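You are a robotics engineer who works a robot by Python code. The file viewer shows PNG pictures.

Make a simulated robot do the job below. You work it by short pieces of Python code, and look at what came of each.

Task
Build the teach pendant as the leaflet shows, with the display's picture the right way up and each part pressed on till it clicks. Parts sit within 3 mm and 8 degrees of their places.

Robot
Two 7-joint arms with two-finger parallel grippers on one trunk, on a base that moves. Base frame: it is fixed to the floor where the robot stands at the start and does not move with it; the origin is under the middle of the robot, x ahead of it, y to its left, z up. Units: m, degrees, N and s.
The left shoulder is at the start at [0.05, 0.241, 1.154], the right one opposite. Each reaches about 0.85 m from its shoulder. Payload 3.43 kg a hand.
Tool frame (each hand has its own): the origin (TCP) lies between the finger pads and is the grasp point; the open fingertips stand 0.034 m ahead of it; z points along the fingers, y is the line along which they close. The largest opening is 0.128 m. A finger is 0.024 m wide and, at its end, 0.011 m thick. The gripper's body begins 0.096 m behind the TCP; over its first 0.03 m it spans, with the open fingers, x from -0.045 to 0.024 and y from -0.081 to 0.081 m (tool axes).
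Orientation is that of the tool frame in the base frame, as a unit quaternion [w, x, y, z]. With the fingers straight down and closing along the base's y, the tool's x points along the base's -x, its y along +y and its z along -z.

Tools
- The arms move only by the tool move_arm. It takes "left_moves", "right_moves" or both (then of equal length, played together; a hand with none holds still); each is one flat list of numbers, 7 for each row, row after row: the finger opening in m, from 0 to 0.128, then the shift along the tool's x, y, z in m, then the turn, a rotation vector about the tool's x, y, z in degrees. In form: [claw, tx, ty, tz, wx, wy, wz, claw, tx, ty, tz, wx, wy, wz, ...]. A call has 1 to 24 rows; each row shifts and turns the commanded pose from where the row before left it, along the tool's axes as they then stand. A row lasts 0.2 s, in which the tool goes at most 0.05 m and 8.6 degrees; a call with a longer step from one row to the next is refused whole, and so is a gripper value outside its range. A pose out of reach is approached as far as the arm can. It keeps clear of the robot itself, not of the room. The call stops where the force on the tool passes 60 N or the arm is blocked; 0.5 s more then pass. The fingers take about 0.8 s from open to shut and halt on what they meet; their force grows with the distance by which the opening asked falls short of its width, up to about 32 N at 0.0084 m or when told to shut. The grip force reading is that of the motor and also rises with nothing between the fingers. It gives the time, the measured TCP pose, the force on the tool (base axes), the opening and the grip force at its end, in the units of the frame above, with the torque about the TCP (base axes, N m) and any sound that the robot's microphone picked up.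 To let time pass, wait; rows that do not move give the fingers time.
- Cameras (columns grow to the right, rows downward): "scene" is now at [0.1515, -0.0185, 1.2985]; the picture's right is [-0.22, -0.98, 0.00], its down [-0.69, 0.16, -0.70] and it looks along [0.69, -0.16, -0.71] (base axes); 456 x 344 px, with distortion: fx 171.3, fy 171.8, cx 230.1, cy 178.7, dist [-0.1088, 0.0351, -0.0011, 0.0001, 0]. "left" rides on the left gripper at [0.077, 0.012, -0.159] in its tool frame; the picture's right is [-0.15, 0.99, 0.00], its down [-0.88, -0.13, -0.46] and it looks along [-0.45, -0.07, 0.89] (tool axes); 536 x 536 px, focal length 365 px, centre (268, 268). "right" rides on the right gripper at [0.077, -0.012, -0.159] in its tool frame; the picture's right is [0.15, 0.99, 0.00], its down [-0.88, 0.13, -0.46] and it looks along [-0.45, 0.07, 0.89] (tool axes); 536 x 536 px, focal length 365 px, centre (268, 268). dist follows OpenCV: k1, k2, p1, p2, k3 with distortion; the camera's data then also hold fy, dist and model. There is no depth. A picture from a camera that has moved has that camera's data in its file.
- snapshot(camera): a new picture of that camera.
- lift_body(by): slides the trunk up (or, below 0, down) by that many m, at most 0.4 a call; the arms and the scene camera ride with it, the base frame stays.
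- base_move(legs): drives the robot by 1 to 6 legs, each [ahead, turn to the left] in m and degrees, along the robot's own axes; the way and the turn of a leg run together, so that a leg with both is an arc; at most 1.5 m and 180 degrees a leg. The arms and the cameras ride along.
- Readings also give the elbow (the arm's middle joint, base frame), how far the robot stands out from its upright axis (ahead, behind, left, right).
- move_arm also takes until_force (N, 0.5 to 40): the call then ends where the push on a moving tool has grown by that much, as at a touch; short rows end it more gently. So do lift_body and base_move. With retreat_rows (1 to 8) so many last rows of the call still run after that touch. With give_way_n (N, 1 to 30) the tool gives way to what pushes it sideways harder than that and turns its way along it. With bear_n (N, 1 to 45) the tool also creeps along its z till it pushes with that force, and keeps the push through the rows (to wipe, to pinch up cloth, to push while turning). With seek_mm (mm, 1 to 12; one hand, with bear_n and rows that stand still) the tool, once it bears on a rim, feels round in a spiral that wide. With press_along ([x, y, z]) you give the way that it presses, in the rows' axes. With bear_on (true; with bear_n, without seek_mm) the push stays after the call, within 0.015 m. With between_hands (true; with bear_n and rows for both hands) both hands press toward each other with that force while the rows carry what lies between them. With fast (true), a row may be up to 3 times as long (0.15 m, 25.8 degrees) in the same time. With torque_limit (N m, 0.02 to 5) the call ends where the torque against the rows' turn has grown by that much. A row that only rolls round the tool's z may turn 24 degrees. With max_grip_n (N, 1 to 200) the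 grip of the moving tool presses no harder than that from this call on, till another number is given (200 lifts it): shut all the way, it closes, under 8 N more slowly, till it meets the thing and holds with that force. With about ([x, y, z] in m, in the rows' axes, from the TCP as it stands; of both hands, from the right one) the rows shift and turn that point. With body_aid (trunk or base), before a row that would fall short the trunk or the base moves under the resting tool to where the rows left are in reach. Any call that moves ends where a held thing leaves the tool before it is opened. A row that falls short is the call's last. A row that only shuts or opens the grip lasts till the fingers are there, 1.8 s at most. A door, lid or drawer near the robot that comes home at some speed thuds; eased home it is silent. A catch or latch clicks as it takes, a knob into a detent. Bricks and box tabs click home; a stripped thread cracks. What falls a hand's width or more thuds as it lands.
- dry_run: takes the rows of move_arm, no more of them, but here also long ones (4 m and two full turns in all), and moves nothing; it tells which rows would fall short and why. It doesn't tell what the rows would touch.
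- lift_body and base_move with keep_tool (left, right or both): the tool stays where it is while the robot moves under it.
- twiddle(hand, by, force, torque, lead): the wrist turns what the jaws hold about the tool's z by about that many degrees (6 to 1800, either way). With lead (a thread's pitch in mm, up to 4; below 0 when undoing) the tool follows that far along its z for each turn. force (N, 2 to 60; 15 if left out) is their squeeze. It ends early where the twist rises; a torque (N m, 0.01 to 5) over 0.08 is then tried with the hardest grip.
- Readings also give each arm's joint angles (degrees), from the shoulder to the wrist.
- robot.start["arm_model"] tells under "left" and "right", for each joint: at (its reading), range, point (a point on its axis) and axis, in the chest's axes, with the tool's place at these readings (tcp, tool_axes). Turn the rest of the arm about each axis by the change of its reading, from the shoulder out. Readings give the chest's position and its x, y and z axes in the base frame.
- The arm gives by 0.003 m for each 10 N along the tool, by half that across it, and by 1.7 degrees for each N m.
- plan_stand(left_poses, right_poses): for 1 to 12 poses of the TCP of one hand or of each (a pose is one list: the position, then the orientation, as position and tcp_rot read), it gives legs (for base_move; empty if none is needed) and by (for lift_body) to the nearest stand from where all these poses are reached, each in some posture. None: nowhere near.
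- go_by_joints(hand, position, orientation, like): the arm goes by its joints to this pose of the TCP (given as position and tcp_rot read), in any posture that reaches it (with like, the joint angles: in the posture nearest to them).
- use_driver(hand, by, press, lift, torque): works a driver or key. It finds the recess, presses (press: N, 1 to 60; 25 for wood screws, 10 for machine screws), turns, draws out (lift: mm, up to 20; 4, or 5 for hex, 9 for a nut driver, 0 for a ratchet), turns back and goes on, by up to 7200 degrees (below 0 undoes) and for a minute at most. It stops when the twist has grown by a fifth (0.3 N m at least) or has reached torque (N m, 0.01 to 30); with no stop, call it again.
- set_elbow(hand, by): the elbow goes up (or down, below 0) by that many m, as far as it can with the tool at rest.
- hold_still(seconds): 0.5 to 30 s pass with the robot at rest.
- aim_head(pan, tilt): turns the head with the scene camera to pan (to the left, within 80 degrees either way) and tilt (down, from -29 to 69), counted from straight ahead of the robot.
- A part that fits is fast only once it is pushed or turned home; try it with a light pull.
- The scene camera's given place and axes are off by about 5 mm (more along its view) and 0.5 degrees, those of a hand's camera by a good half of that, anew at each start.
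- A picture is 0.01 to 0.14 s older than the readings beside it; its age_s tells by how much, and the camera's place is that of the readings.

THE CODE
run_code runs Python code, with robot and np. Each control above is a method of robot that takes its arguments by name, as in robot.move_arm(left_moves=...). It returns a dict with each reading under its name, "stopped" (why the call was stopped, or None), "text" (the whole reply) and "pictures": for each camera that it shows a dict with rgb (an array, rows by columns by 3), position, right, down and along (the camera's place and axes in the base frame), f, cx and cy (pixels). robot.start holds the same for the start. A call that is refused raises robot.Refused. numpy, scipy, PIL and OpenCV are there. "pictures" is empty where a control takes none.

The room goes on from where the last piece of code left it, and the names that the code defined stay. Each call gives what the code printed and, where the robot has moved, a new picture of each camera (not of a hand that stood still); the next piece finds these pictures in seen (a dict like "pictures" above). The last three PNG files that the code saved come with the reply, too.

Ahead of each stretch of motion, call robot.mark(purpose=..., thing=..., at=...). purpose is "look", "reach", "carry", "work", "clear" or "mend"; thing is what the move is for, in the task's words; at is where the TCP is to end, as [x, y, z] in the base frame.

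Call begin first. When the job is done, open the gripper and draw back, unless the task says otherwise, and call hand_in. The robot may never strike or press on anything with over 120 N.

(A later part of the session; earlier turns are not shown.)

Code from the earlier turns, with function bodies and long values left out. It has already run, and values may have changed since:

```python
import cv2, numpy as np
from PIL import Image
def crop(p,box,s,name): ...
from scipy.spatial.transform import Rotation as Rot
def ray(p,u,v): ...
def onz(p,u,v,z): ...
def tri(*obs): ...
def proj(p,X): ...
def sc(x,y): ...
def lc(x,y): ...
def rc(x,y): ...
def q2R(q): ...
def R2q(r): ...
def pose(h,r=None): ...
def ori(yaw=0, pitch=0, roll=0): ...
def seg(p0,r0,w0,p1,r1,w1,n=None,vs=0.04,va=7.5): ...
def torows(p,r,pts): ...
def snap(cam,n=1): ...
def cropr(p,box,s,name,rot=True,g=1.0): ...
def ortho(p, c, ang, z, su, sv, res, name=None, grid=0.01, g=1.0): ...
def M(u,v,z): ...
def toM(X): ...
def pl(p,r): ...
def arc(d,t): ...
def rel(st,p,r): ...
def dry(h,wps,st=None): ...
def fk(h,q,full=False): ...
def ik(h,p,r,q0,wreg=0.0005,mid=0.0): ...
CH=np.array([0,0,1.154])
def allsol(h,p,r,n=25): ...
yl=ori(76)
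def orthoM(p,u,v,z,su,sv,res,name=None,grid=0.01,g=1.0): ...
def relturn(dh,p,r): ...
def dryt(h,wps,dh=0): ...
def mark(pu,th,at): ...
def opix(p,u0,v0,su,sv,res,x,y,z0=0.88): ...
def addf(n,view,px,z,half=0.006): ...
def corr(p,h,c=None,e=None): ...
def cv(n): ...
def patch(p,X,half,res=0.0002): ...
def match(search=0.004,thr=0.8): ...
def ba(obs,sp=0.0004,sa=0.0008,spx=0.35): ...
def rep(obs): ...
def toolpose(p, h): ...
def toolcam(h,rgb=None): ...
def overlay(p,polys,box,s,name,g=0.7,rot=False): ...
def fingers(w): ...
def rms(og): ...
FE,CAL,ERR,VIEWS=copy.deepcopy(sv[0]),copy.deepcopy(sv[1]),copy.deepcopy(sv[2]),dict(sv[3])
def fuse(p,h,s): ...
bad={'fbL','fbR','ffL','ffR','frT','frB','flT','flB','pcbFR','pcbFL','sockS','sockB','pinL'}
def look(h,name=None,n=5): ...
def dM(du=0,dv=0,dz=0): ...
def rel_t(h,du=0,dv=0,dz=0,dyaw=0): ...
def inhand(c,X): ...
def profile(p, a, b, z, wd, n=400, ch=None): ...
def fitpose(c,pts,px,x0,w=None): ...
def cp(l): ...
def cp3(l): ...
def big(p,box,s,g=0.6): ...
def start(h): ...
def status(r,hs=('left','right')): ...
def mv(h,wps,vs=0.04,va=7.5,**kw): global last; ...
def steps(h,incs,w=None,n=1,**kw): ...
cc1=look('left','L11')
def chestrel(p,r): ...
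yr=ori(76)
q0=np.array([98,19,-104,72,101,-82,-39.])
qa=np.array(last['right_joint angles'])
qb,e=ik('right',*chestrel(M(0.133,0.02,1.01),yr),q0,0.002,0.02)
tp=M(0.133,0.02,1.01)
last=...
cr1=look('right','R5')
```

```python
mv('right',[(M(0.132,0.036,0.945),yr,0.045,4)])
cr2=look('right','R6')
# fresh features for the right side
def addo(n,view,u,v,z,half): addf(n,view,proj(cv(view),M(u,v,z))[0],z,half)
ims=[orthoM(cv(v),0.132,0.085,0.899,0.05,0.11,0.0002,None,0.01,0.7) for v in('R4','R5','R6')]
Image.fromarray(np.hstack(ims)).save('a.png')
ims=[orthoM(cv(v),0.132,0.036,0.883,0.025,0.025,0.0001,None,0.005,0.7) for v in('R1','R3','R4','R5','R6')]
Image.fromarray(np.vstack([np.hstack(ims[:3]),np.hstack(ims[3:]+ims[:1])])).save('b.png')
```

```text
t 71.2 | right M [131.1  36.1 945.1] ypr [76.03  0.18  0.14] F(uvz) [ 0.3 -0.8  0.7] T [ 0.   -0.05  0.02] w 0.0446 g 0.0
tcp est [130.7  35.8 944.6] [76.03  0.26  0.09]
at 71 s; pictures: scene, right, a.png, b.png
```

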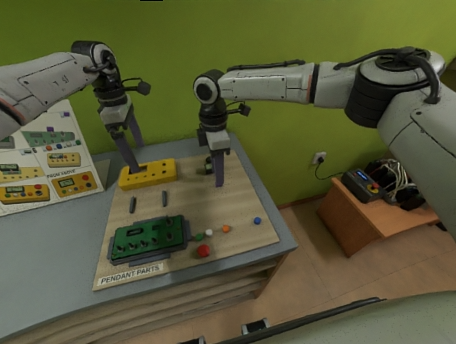

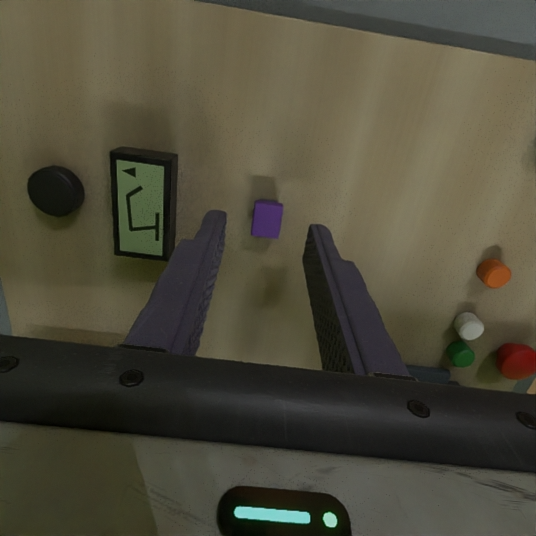

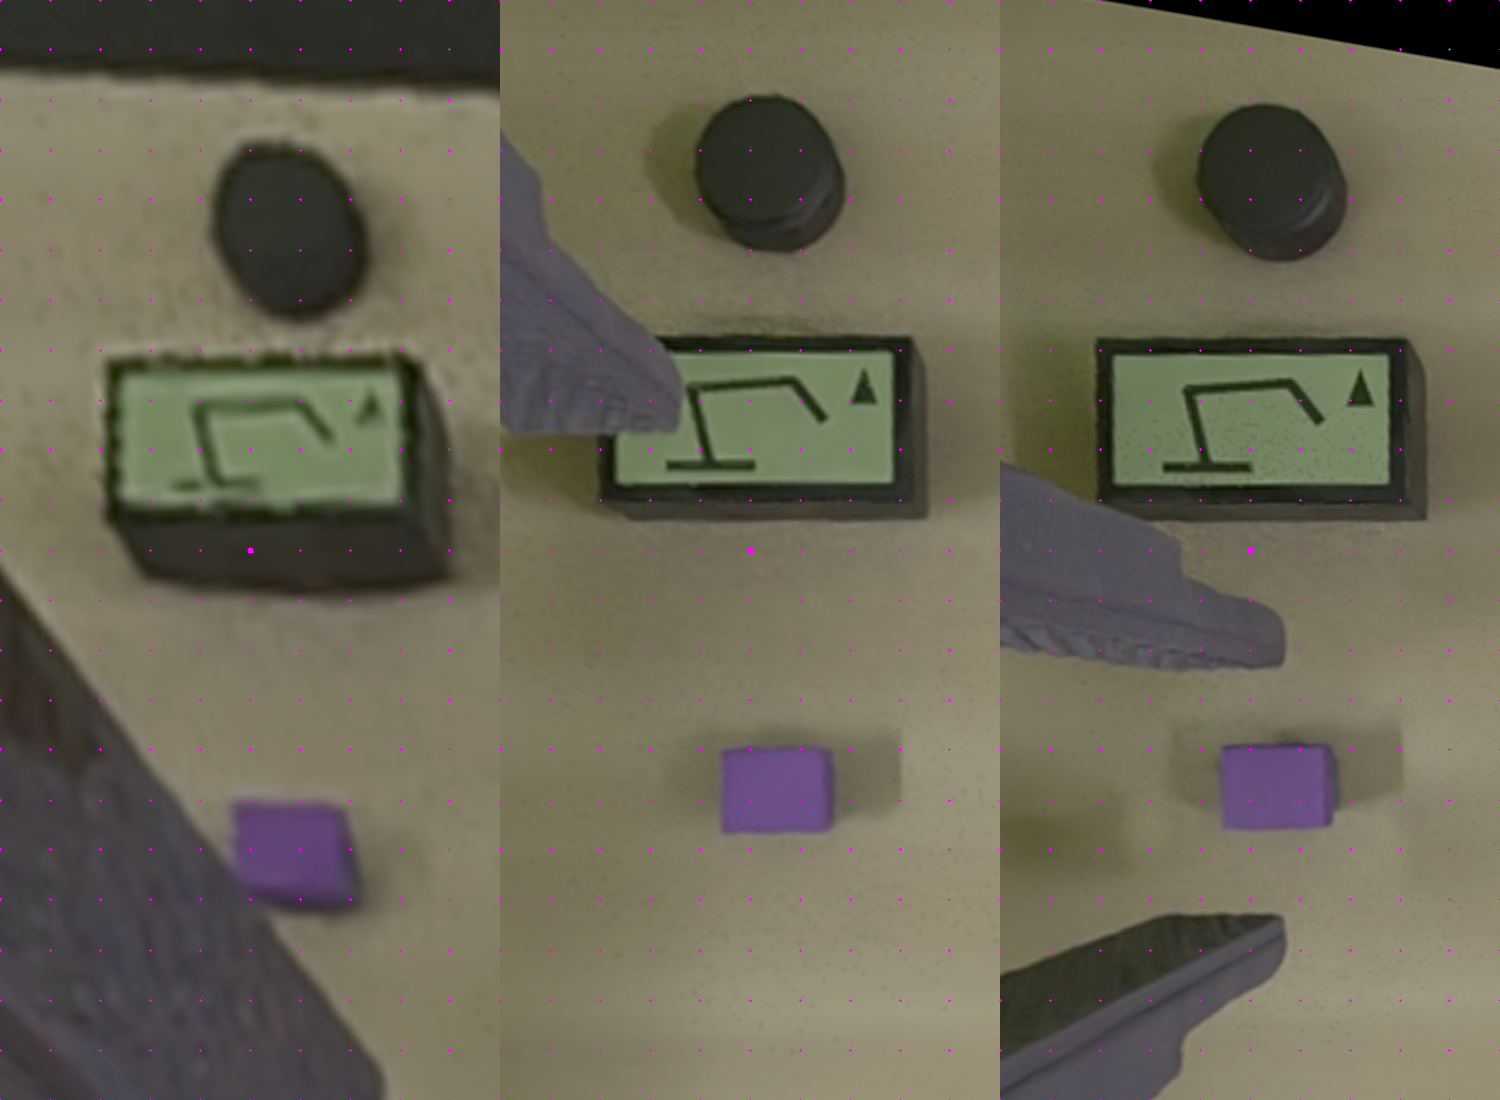

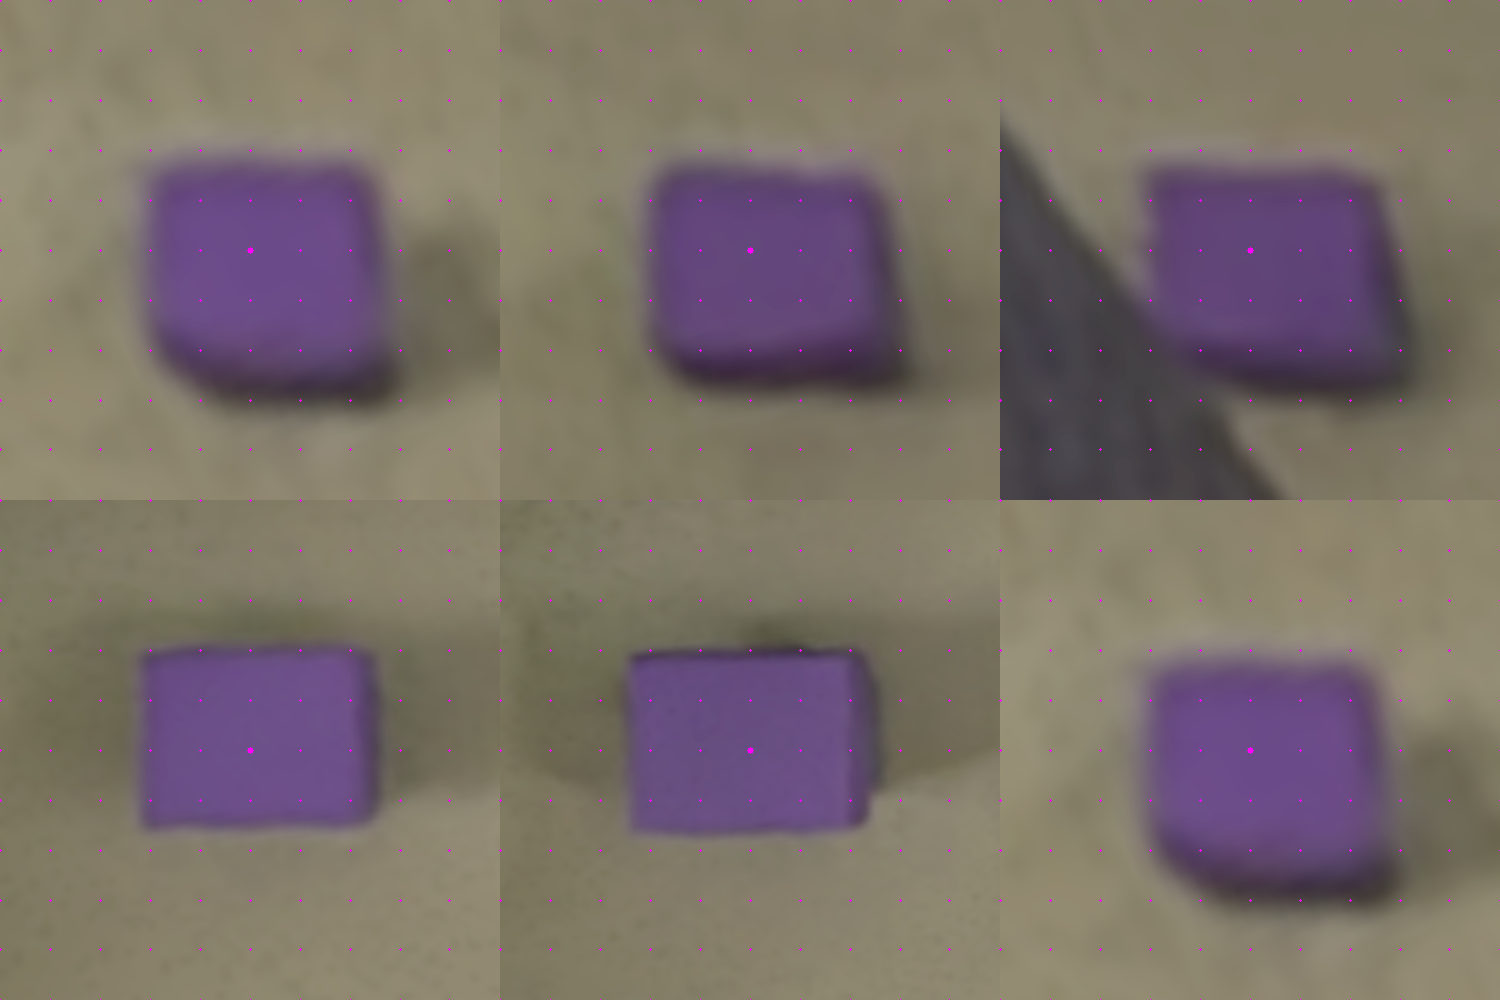

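```python
addo('dispT','R6',0.1235,0.1017,0.899,0.008);addo('dispA','R6',0.154,0.117,0.899,0.005);addo('dispE','R6',0.141,0.1165,0.899,0.007)
addo('orange','R5',0.1153,-0.1305,0.880,0.007)
FE['purple']['half']=0.012
addo('purL','R6',0.121,0.0368,0.882,0.011)
late=('L8','L9','L10','L11','R5','R6')
def okobs(o): return o[0] not in bad and o[0] not in('purple','orange','knob','white','blue','red','green') and not(o[1] in late and (o[0][:3] in('pcb','pos','pin','hol')))
for it in range(2):
    obs=[o for o in match(0.005,0.75) if okobs(o)];sd=ba(obs,sp=0.00035,sa=0.001,spx=0.25)
print(sd*1000)
for h in CAL: print(h,CAL[h][:3]*1000,np.degrees(CAL[h][3:]))
for v in VIEWS: print(v,(ERR[v][:3]*1000).round(2),np.degrees(ERR[v][3:]).round(3))
for n in FE:
    if n[:2] in('di','pu','ch','ma','wi','lA'): print(n,(toM(FE[n]['X'])*1000).round(1),' '.join('%s:%.1f'%(o[1],np.linalg.norm(proj(cv(o[1]),FE[n]['X'])[0]-o[2])) for o in obs if o[0]==n))
ims=[orthoM(cv(v),0.132,0.036,0.882,0.025,0.025,0.0001,None,0.005,0.7) for v in('R1','R3','R4','R5','R6')]
Image.fromarray(np.vstack([np.hstack(ims[:3]),np.hstack(ims[3:]+ims[:1])])).save('b.png')
tc=toolcam('right',cr2['rgb'])
overlay(tc,fingers(.0446),(180,180,360,300),7,'a.png');
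```

```text
[0.5908 0.9445 1.4282 1.8636 1.3907 1.2701 1.1482 1.0654 1.4971 1.9902 2.1896 1.9072]
left [ 0.6178  0.1122 -0.3209] [ 0.1707 -0.0007  0.2156]
right [ 0.5472 -1.8414 -0.4418] [-0.1815  0.0556  0.008 ]
L0 [ 0.02  0.06 -0.18] [0.014 0.01  0.017]
L2 [ 0.04 -0.28  0.2 ] [-0.039 -0.019 -0.017]
L3 [0.12 0.1  0.03] [ 0.033 -0.022 -0.028]
L4 [0.07 0.02 0.  ] [ 0.008 -0.014  0.016]
L5 [0.18 0.27 0.22] [ 0.038 -0.015 -0.037]
L6 [-0.43  0.17 -0.37] [ 0.     0.063 -0.005]
R1 [-0.01  0.12  0.01] [0.026 0.003 0.007]
R3 [-0.09 -0.14  0.11] [-0.023 -0.013  0.014]
R4 [ 0.04 -0.01 -0.1 ] [-0.007  0.01  -0.022]
L7 [ 0.35 -0.15  0.12] [-0.019 -0.031  0.018]
L8 [ 0.17  0.03 -0.03] [ 0.002 -0.019 -0.007]
L9 [-0.27 -0.14 -0.02] [-0.018  0.031  0.014]
L10 [-0.13 -0.1  -0.05] [-0.014  0.012  0.01 ]
L11 [-0.01  0.07  0.09] [ 0.012 -0.001  0.007]
R5 [-0.05  0.24  0.02] [0.032 0.006 0.01 ]
R6 [ 0.   -0.25 -0.05] [-0.026  0.002 -0.008]
lA [-103.2 -184.8  869.2] L4:0.0 L0:0.0 L2:0.0 L3:0.0 L5:0.0 R1:0.0 L10:0.0
matFL [-216.5 -200.3  868.2] L4:0.2 L0:0.2 L2:0.2 L3:0.2
ch2 [-133.2  119.7  895.6] L4:0.0 L11:0.0
ch3 [-105.1  119.8  895.8] L4:0.1 L5:0.1 L11:0.2
ch4 [-77.3 119.7 895.6] L4:0.1 L5:0.0 L6:0.1 L7:0.0 L11:0.1
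winFR [-100.8  144.   895.7] L4:0.1 L5:0.2 L6:0.2 L7:0.1 L11:0.0
chK [-40.3 123.3 895. ] L5:0.2 L6:0.1 L7:0.1 L11:0.1
winBR [-100.6  179.7  895. ] L5:0.2 L6:0.0 L11:0.1
purple [132.8  35.3 883.5] 
dispT [122.4 101.9 894. ] R6:0.0 R3:0.0 R4:0.0 R5:0.0
dispA [153.4 117.6 893.8] R6:0.0 R3:0.1 R4:0.1 R5:0.0
matFR [ 243.  -198.6  865.1] R3:0.1 R1:0.0 R4:0.1
dispE [139.6 117.6 892.1] R6:0.1 R3:0.1 R4:0.1 R5:0.0
purL [122.8  36.1 884.4] R6:0.0 R5:0.0
at 71 s; pictures: b.png, a.png
```

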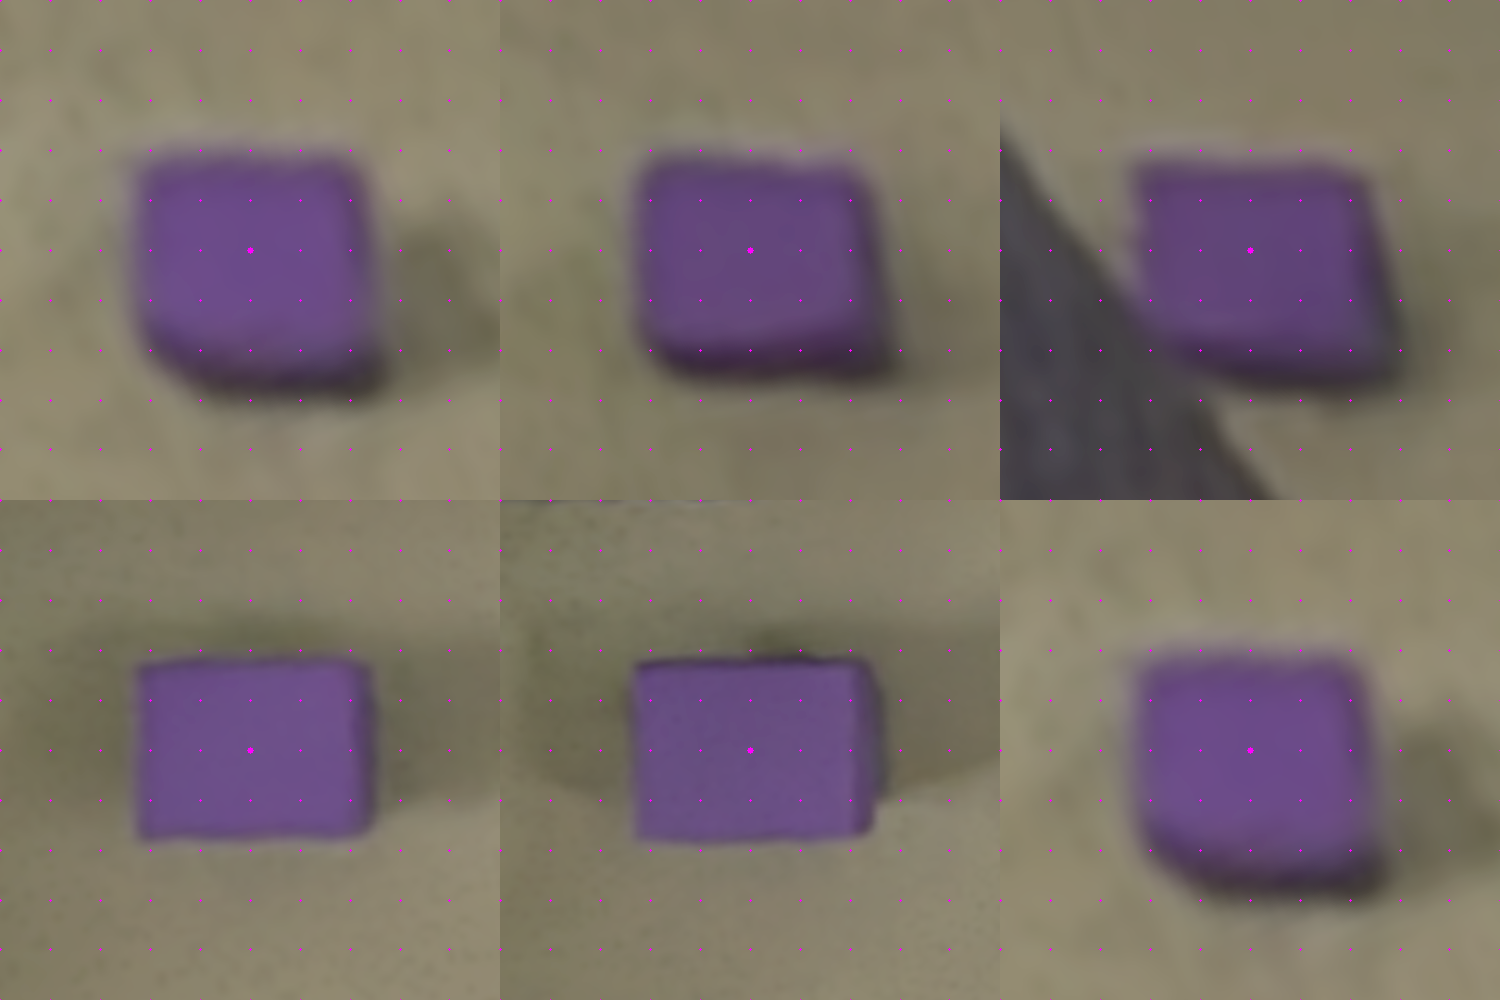

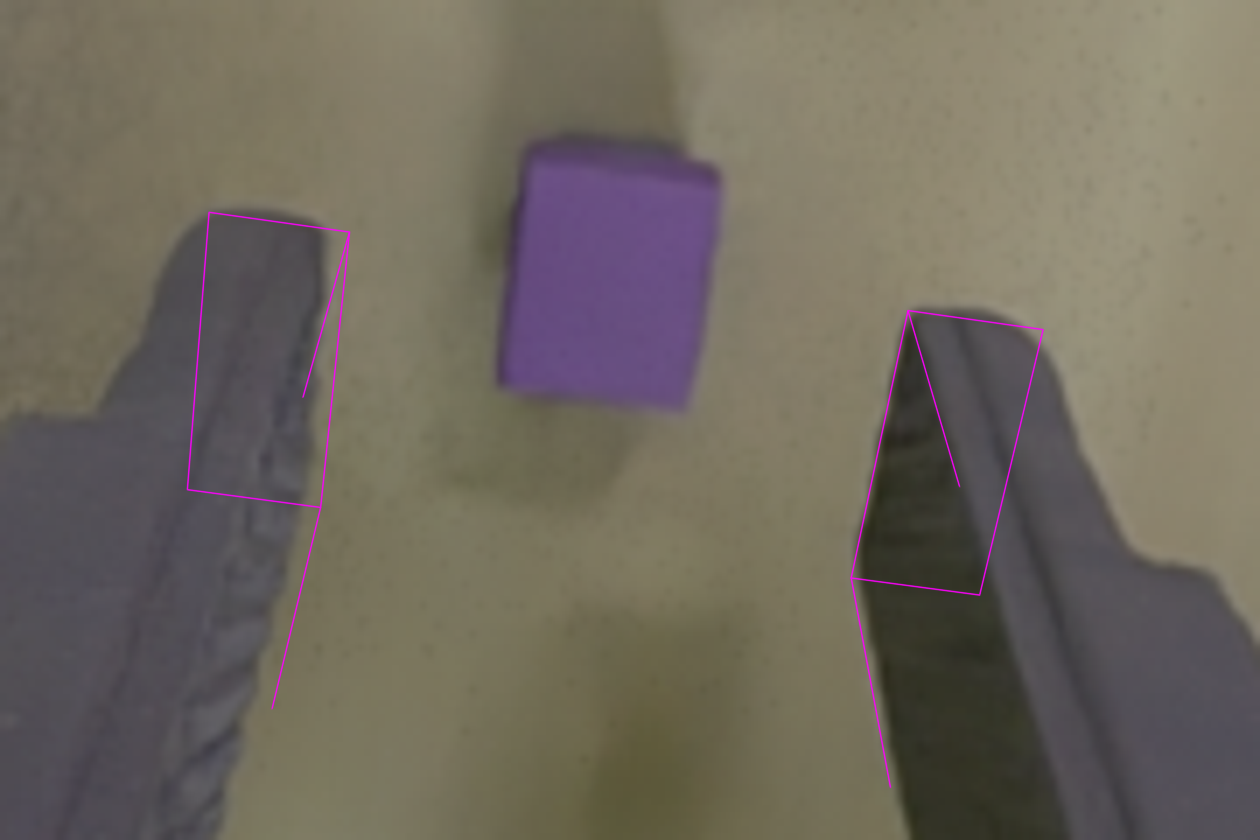

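```python
mark('reach','purple plug',M(0.1315,0.0352,0.909))
mv('right',[(M(0.1315,0.0352,0.918),yr,0.034,2),(M(0.1315,0.0352,0.909),yr,0.032,2)])
c=look('right')
orthoM(c,0.132,0.036,0.882,0.04,0.04,0.0001,'a.png',0.005,0.7);
```

```text
t 72.8 | right M [132.6  35.5 910.2] ypr [76.1   0.41  0.03] F(uvz) [-0.5  0.1 -1.1] T [0.01 0.01 0.02] w 0.0313 g 0.0
tcp est [132.3  36.1 909.9] [76.03  0.34  0.06]
at 73 s; pictures: scene, right, a.png
```

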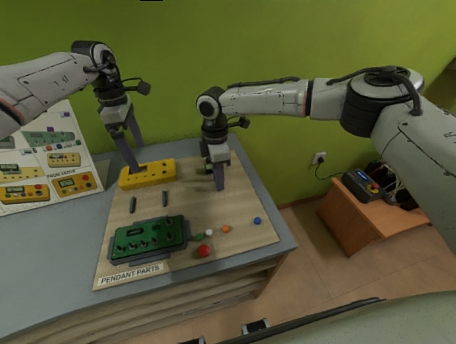

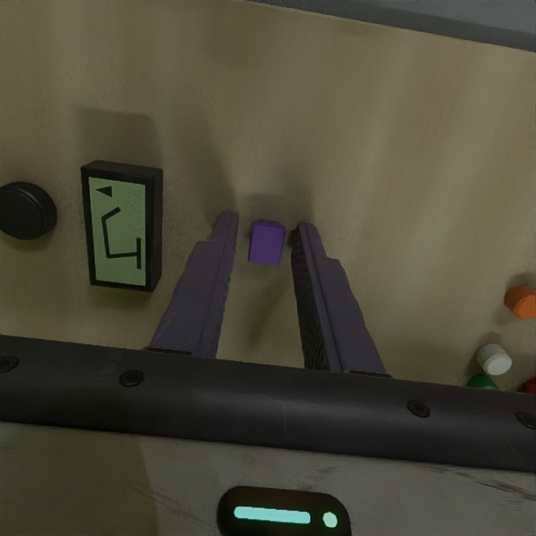

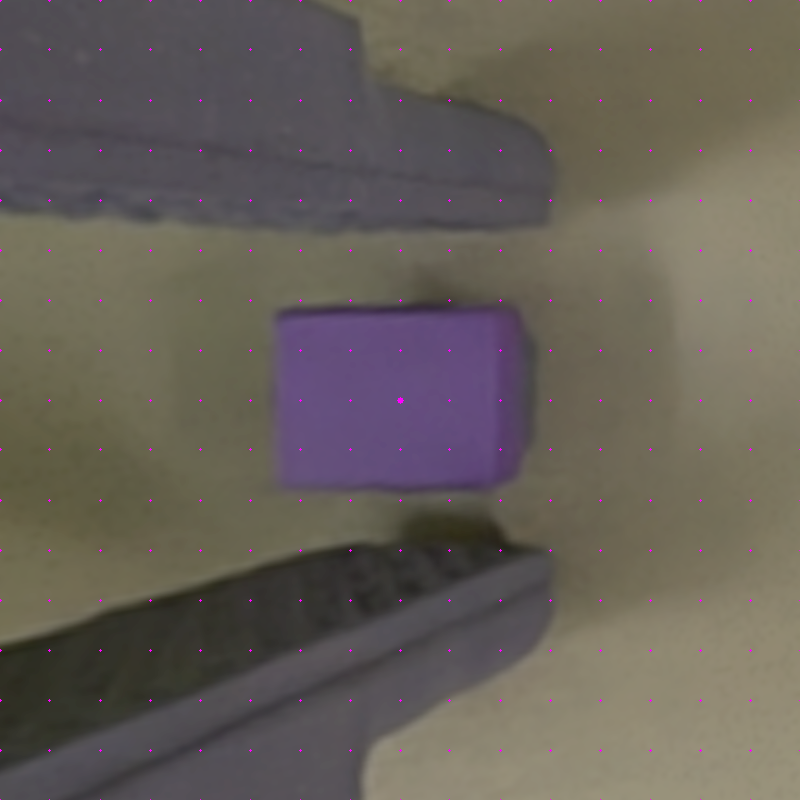

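```python
p,r=rel_t('right',-0.001,-0.0008,-0.0012)
mv('right',[(p,yr,0.027,1),(None,None,0.008,1)])
cp0=look('right')
assert 0.014<last['right_width']<0.02
mark('carry','purple plug',M(-0.067,-0.087,0.945))
print(dry('right',[(M(0.13,0.035,0.975),yr),(M(-0.067,-0.087,0.975),yr),(M(-0.067,-0.087,0.93),yr)]))
orthoM(cp0,0.132,0.036,0.882,0.04,0.04,0.0001,'a.png',0.005,0.7);
```

```text
t 73.5 | right M [130.8  34.9 907.5] ypr [76.19 -0.07  0.09] F(uvz) [ 0.4 -0.7  0. ] T [-0.01 -0.03 -0.03] w 0.0169 g 28.1
tcp est [131.6  35.  907.4] [76.11 -0.08 -0.06]
every row is in reach
at 74 s; pictures: scene, right, a.png
```

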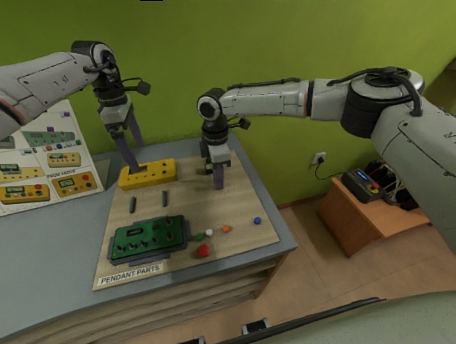

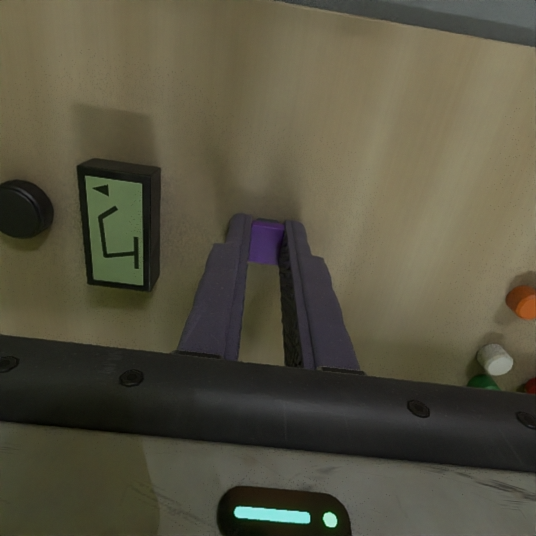

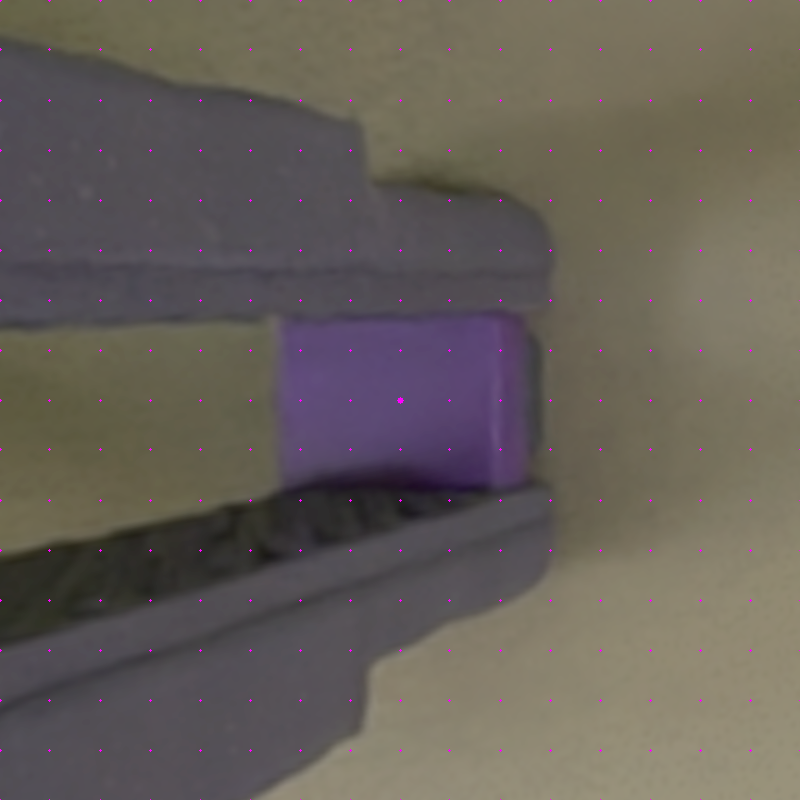

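```python
mv('right',[(M(0.1305,0.035,0.925),yr,None,2),(M(0.122,0.03,0.955),yr,None,1),(M(0.09,0.01,0.975),yr,None,1),(M(-0.04,-0.072,0.978),yr,None,4),(M(-0.066,-0.088,0.968),yr,None,2)])
cp1=look('right','R7')
orthoM(cp1,-0.05,-0.1,0.8975,0.07,0.06,0.00012,'a.png',0.005,0.6)
orthoM(cp1,-0.066,-0.088,0.882+cp1['tcp'][2]-cp0['tcp'][2],0.04,0.04,0.0001,'b.png',0.005,0.7);
```

```text
t 76.0 | right M [-65.9 -88.  968.3] ypr [75.62 -0.09 -0.07] F(uvz) [ 0.8 -0.3  0. ] T [ 0.02  0.   -0.01] w 0.0169 g 27.7
tcp est [-66.2 -88.2 967.6] [75.56 -0.12 -0.08]
at 76 s; pictures: scene, right, a.png, b.png
```

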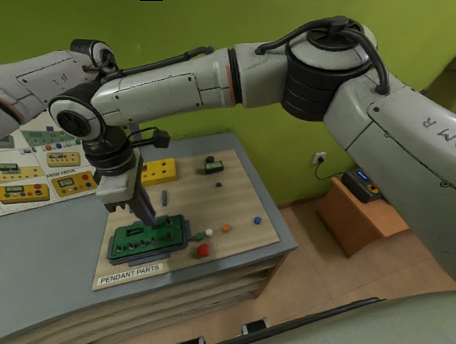

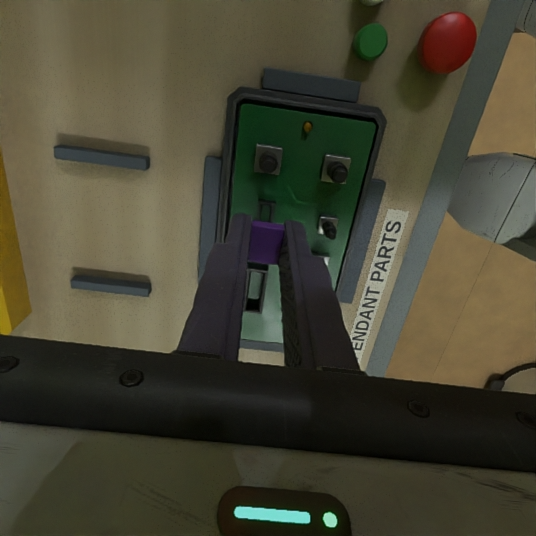

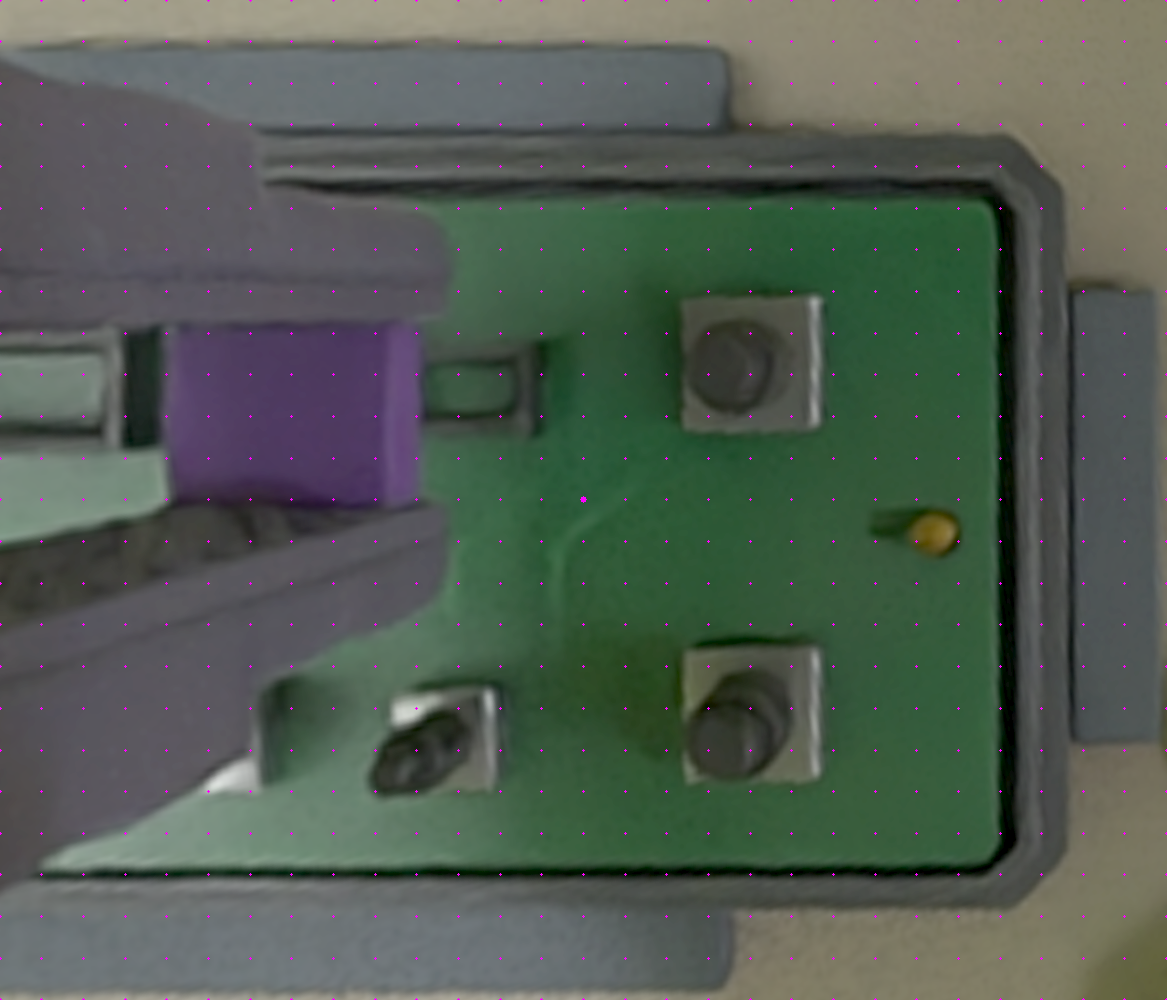

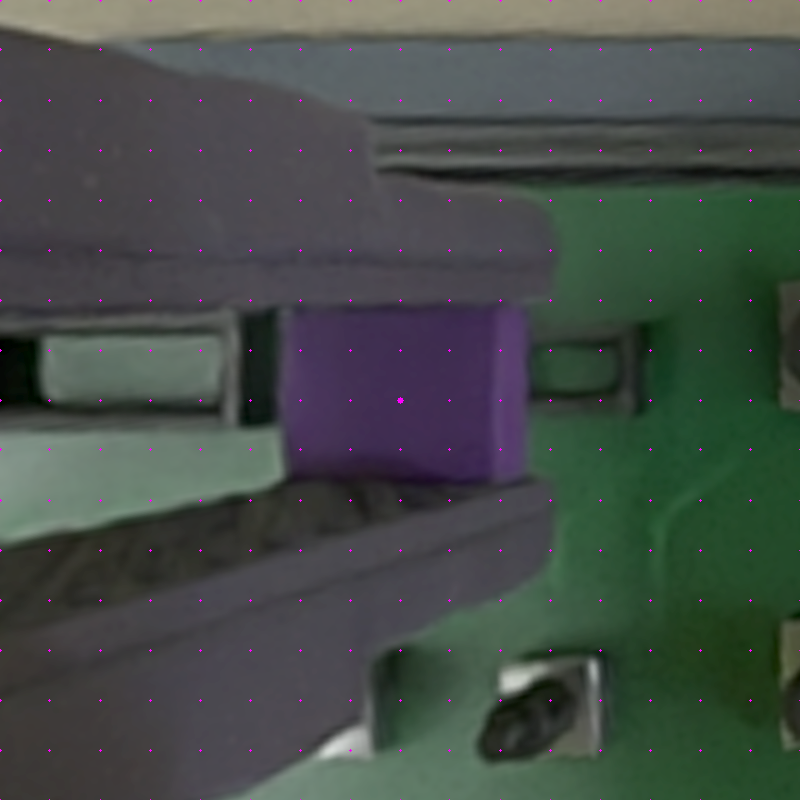

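```python
p,r=rel_t('right',0.002,0.00075,-0.026,0.4)
mv('right',[(p,r,None,3)])
cp2=look('right','R8')
ims=[orthoM(cp2,-0.060,-0.092,0.8975,0.045,0.045,0.0001,None,0.005,0.6),orthoM(cp2,-0.065,-0.087,0.882+cp2['tcp'][2]-cp0['tcp'][2],0.025,0.045,0.0001,None,0.005,0.6)]
Image.fromarray(np.hstack(ims)).save('a.png')
```

```text
t 77.0 | right M [-62.5 -86.7 940.1] ypr [76.19  0.08 -0.66] F(uvz) [ 0.2 -0.4  0.5] T [0.01 0.   0.  ] w 0.0169 g 28.0
tcp est [-63.  -87.2 940.2] [76.13  0.05 -0.61]
at 77 s; pictures: scene, right, a.png
```

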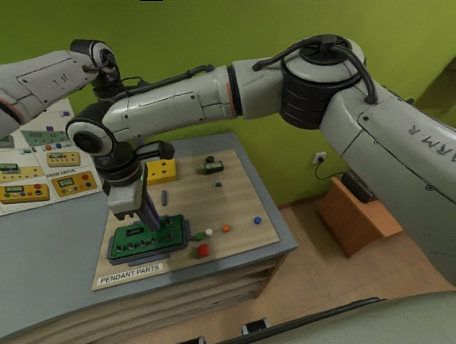

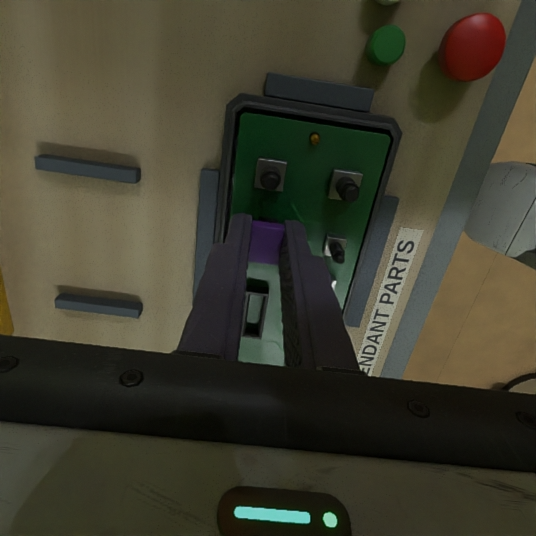

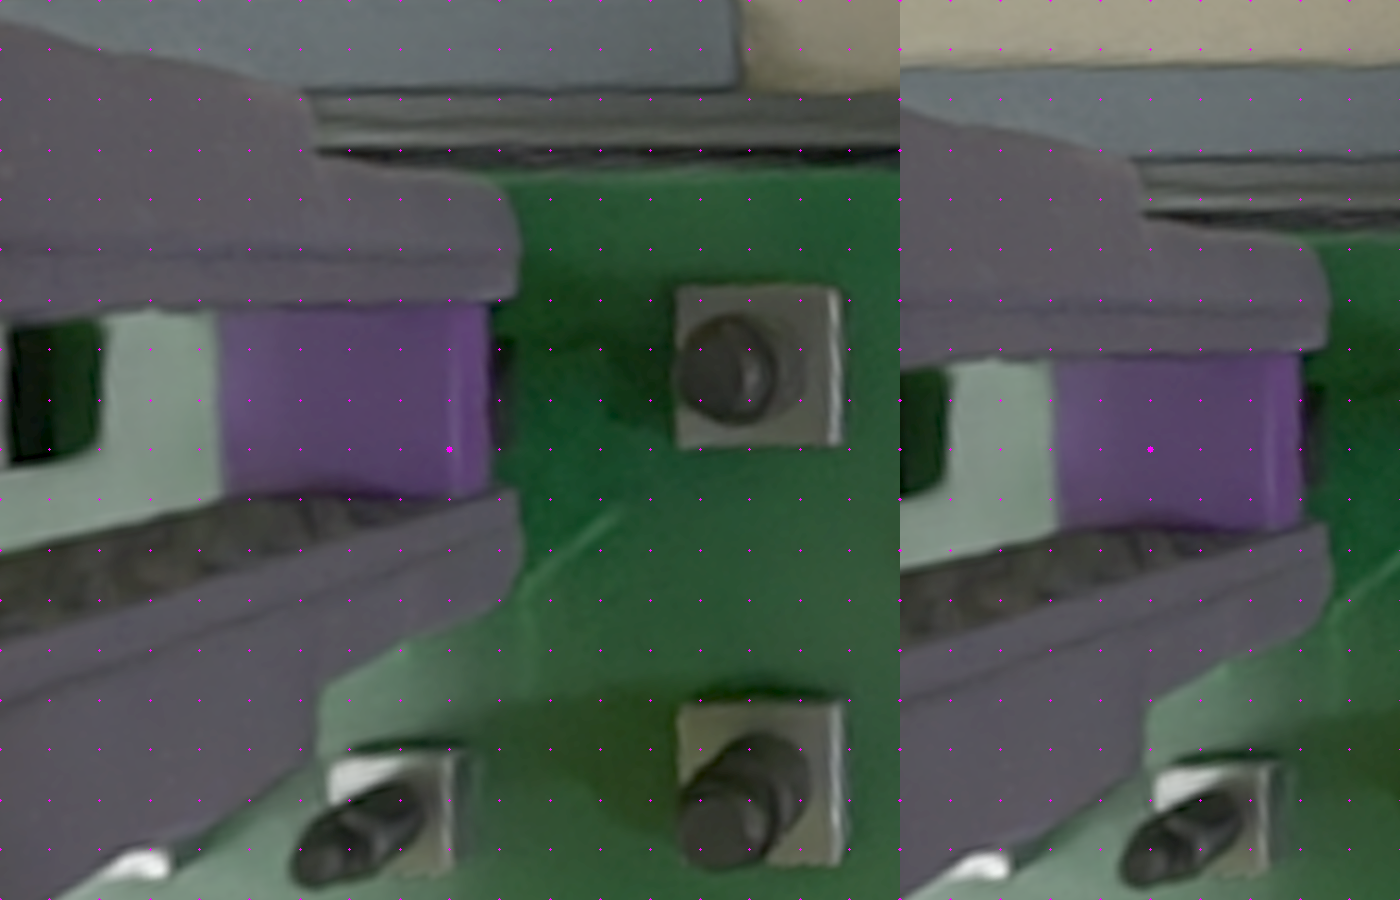

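```python
mark('work','purple plug',M(-0.064,-0.0875,0.930))
steps('right',[(-0.8,-0.4,-2,1),(0,0,-13,6)],until_force=6)
c=look('right')
ims=[orthoM(c,-0.060,-0.092,0.8975,0.045,0.045,0.0001,None,0.005,0.6),orthoM(c,-0.065,-0.087,0.882+c['tcp'][2]-cp0['tcp'][2],0.025,0.045,0.0001,None,0.005,0.6)]
Image.fromarray(np.hstack(ims)).save('a.png')
```

```text
t 78.7 | right M [-64.5 -87.9 926.9] ypr [76.03 -0.06 -0.48] F(uvz) [-2.1  1.   2.5] T [ 0.01  0.07 -0.02] w 0.0169 g 27.8
tcp est [-65.6 -87.3 927.3] [76.03 -0.07 -0.56]
at 79 s; pictures: scene, right, a.png
```

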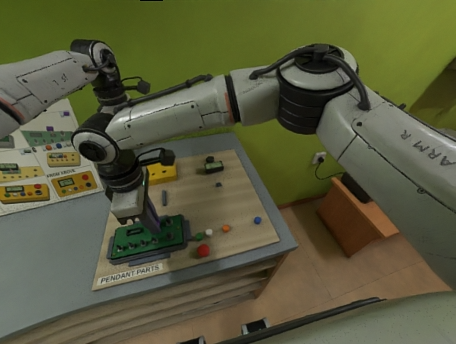

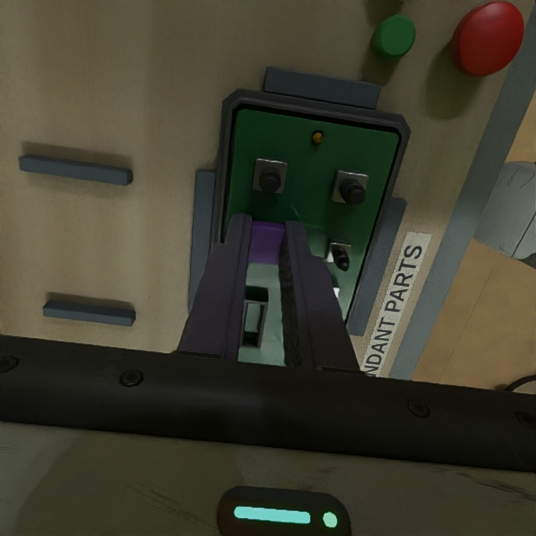

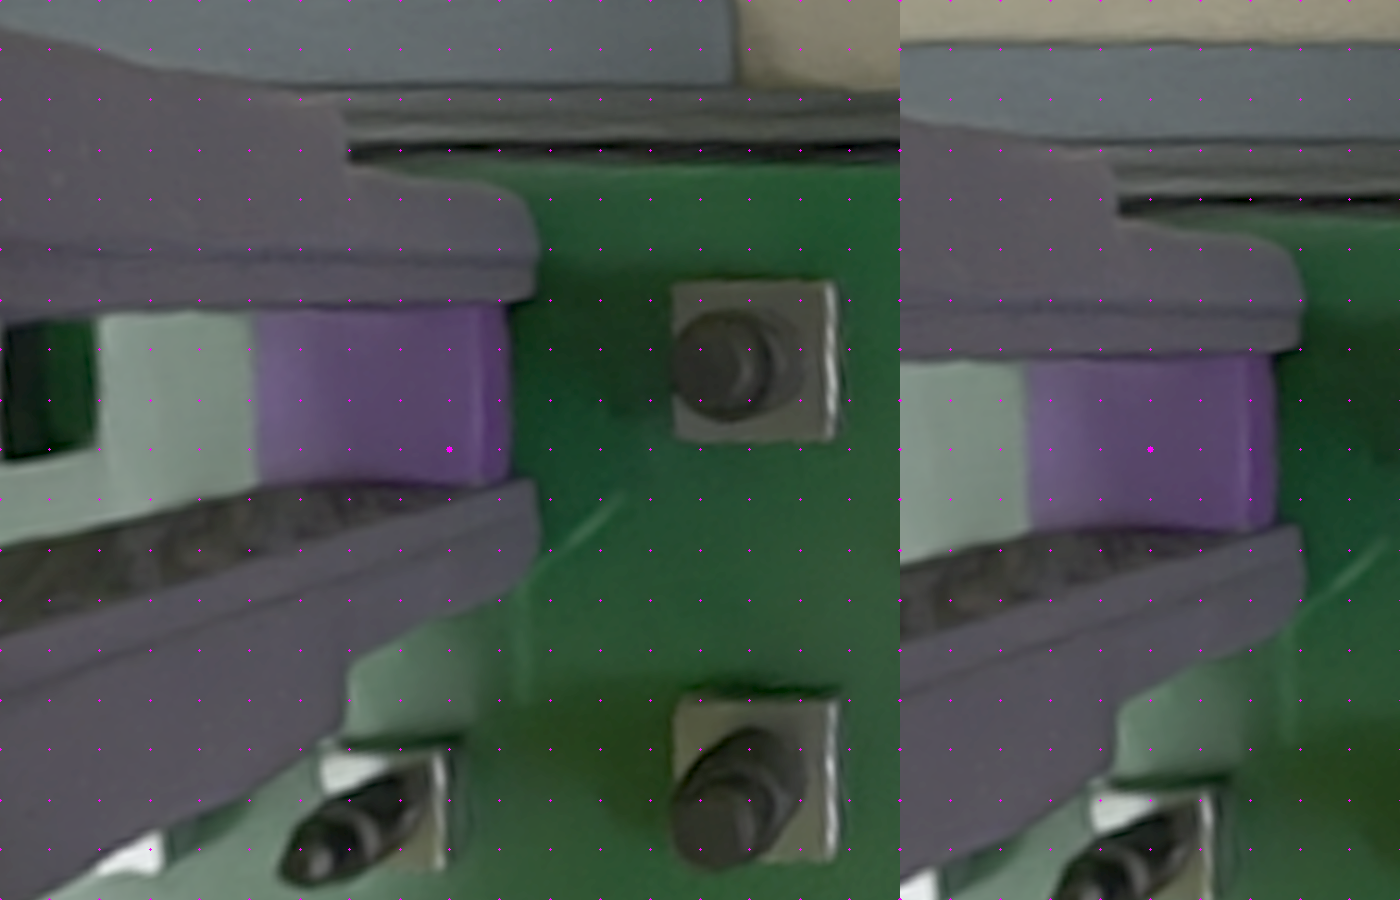

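```python
steps('right',[(0,0,-10,6)],until_force=20)
c=look('right')
ims=[orthoM(c,-0.060,-0.092,0.8975,0.045,0.045,0.0001,None,0.005,0.6),orthoM(c,-0.065,-0.087,0.882+c['tcp'][2]-cp0['tcp'][2],0.025,0.045,0.0001,None,0.005,0.6)]
Image.fromarray(np.hstack(ims)).save('a.png')
```

```text
t 80.7 | right M [-64.2 -86.7 924.8] ypr [76.19 -0.11 -0.23] F(uvz) [-0.1  0.4  2.7] T [-0.08  0.03 -0.04] w 0.0169 g 28.1
   >> heard: snap
   >> stopped in row 6 (right hand): the force on the tool changed by as much as was asked; the commanded pose now lies on the row's line, as far along as the tool got
tcp est [-65.5 -86.7 925.4] [76.13 -0.18 -0.27]
at 81 s; pictures: scene, a.png
```

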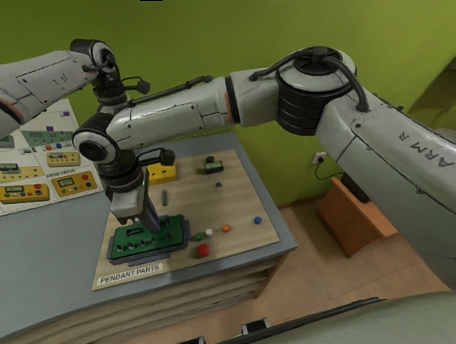

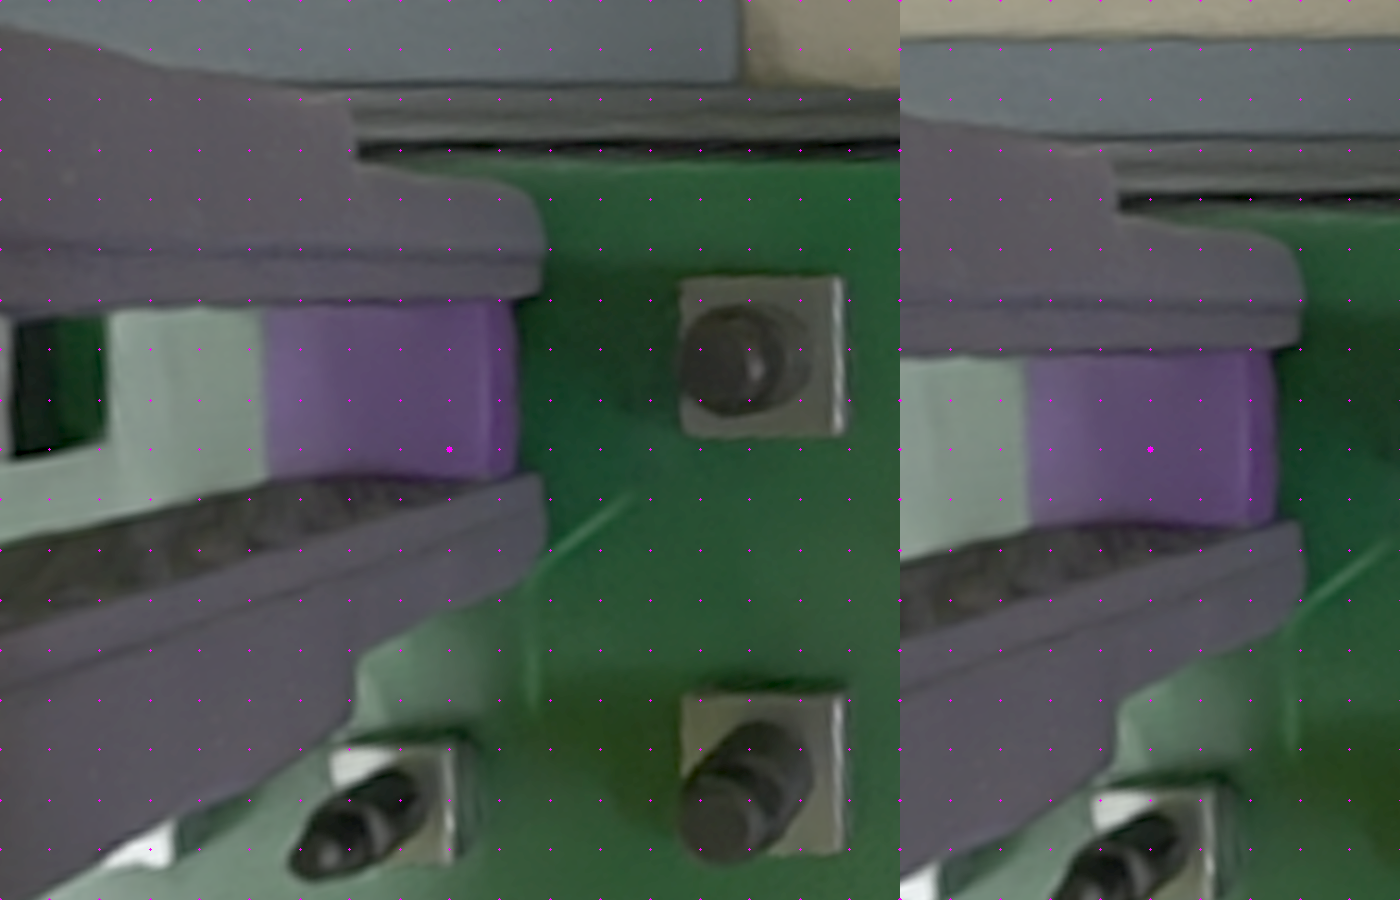

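```python
mark('clear','purple plug',M(-0.064,-0.087,0.975))
p,r=pose('right')
mv('right',[(p+dM(0,0,0.001),r,0.0169-0.008,1),(None,None,0.026,1),(p+dM(0,0,0.02),r,0.026,1),(p+dM(0.004,0,0.05),r,0.028,1)])
cp3=look('right','R9')
orthoM(cp3,-0.06,-0.1,0.8995,0.08,0.06,0.00012,'a.png',0.005,0.6)
print(dry('right',[(M(0.0,-0.03,0.99),yr),(M(0.131,0.11,0.98),yr),(M(0.131,0.11,0.915),yr),(M(0.131,0.11,0.99),yr),(M(-0.122,-0.088,0.99),yr),(M(-0.122,-0.088,0.945),yr)]))
```

```text
t 82.7 | right M [-61.3 -85.6 976.4] ypr [76.19 -0.29 -0.37] F(uvz) [0.6 0.2 0.2] T [ 0.   -0.01  0.01] w 0.0279 g 0.1
tcp est [-61.4 -85.6 976.2] [76.09 -0.26 -0.47]
right hand would fall short: row 5, 6 (row 5: the arm would meet the robot's body; short by 0.022 m and 0.0 degrees; no clear posture reaches the last pose from here; it does with the tool turned by [13.0, 8.0, 0.0] degrees about the base axes; with body_aid the robot looks for a place from which the rows are in reach)
at 83 s; pictures: scene, right, a.png
```

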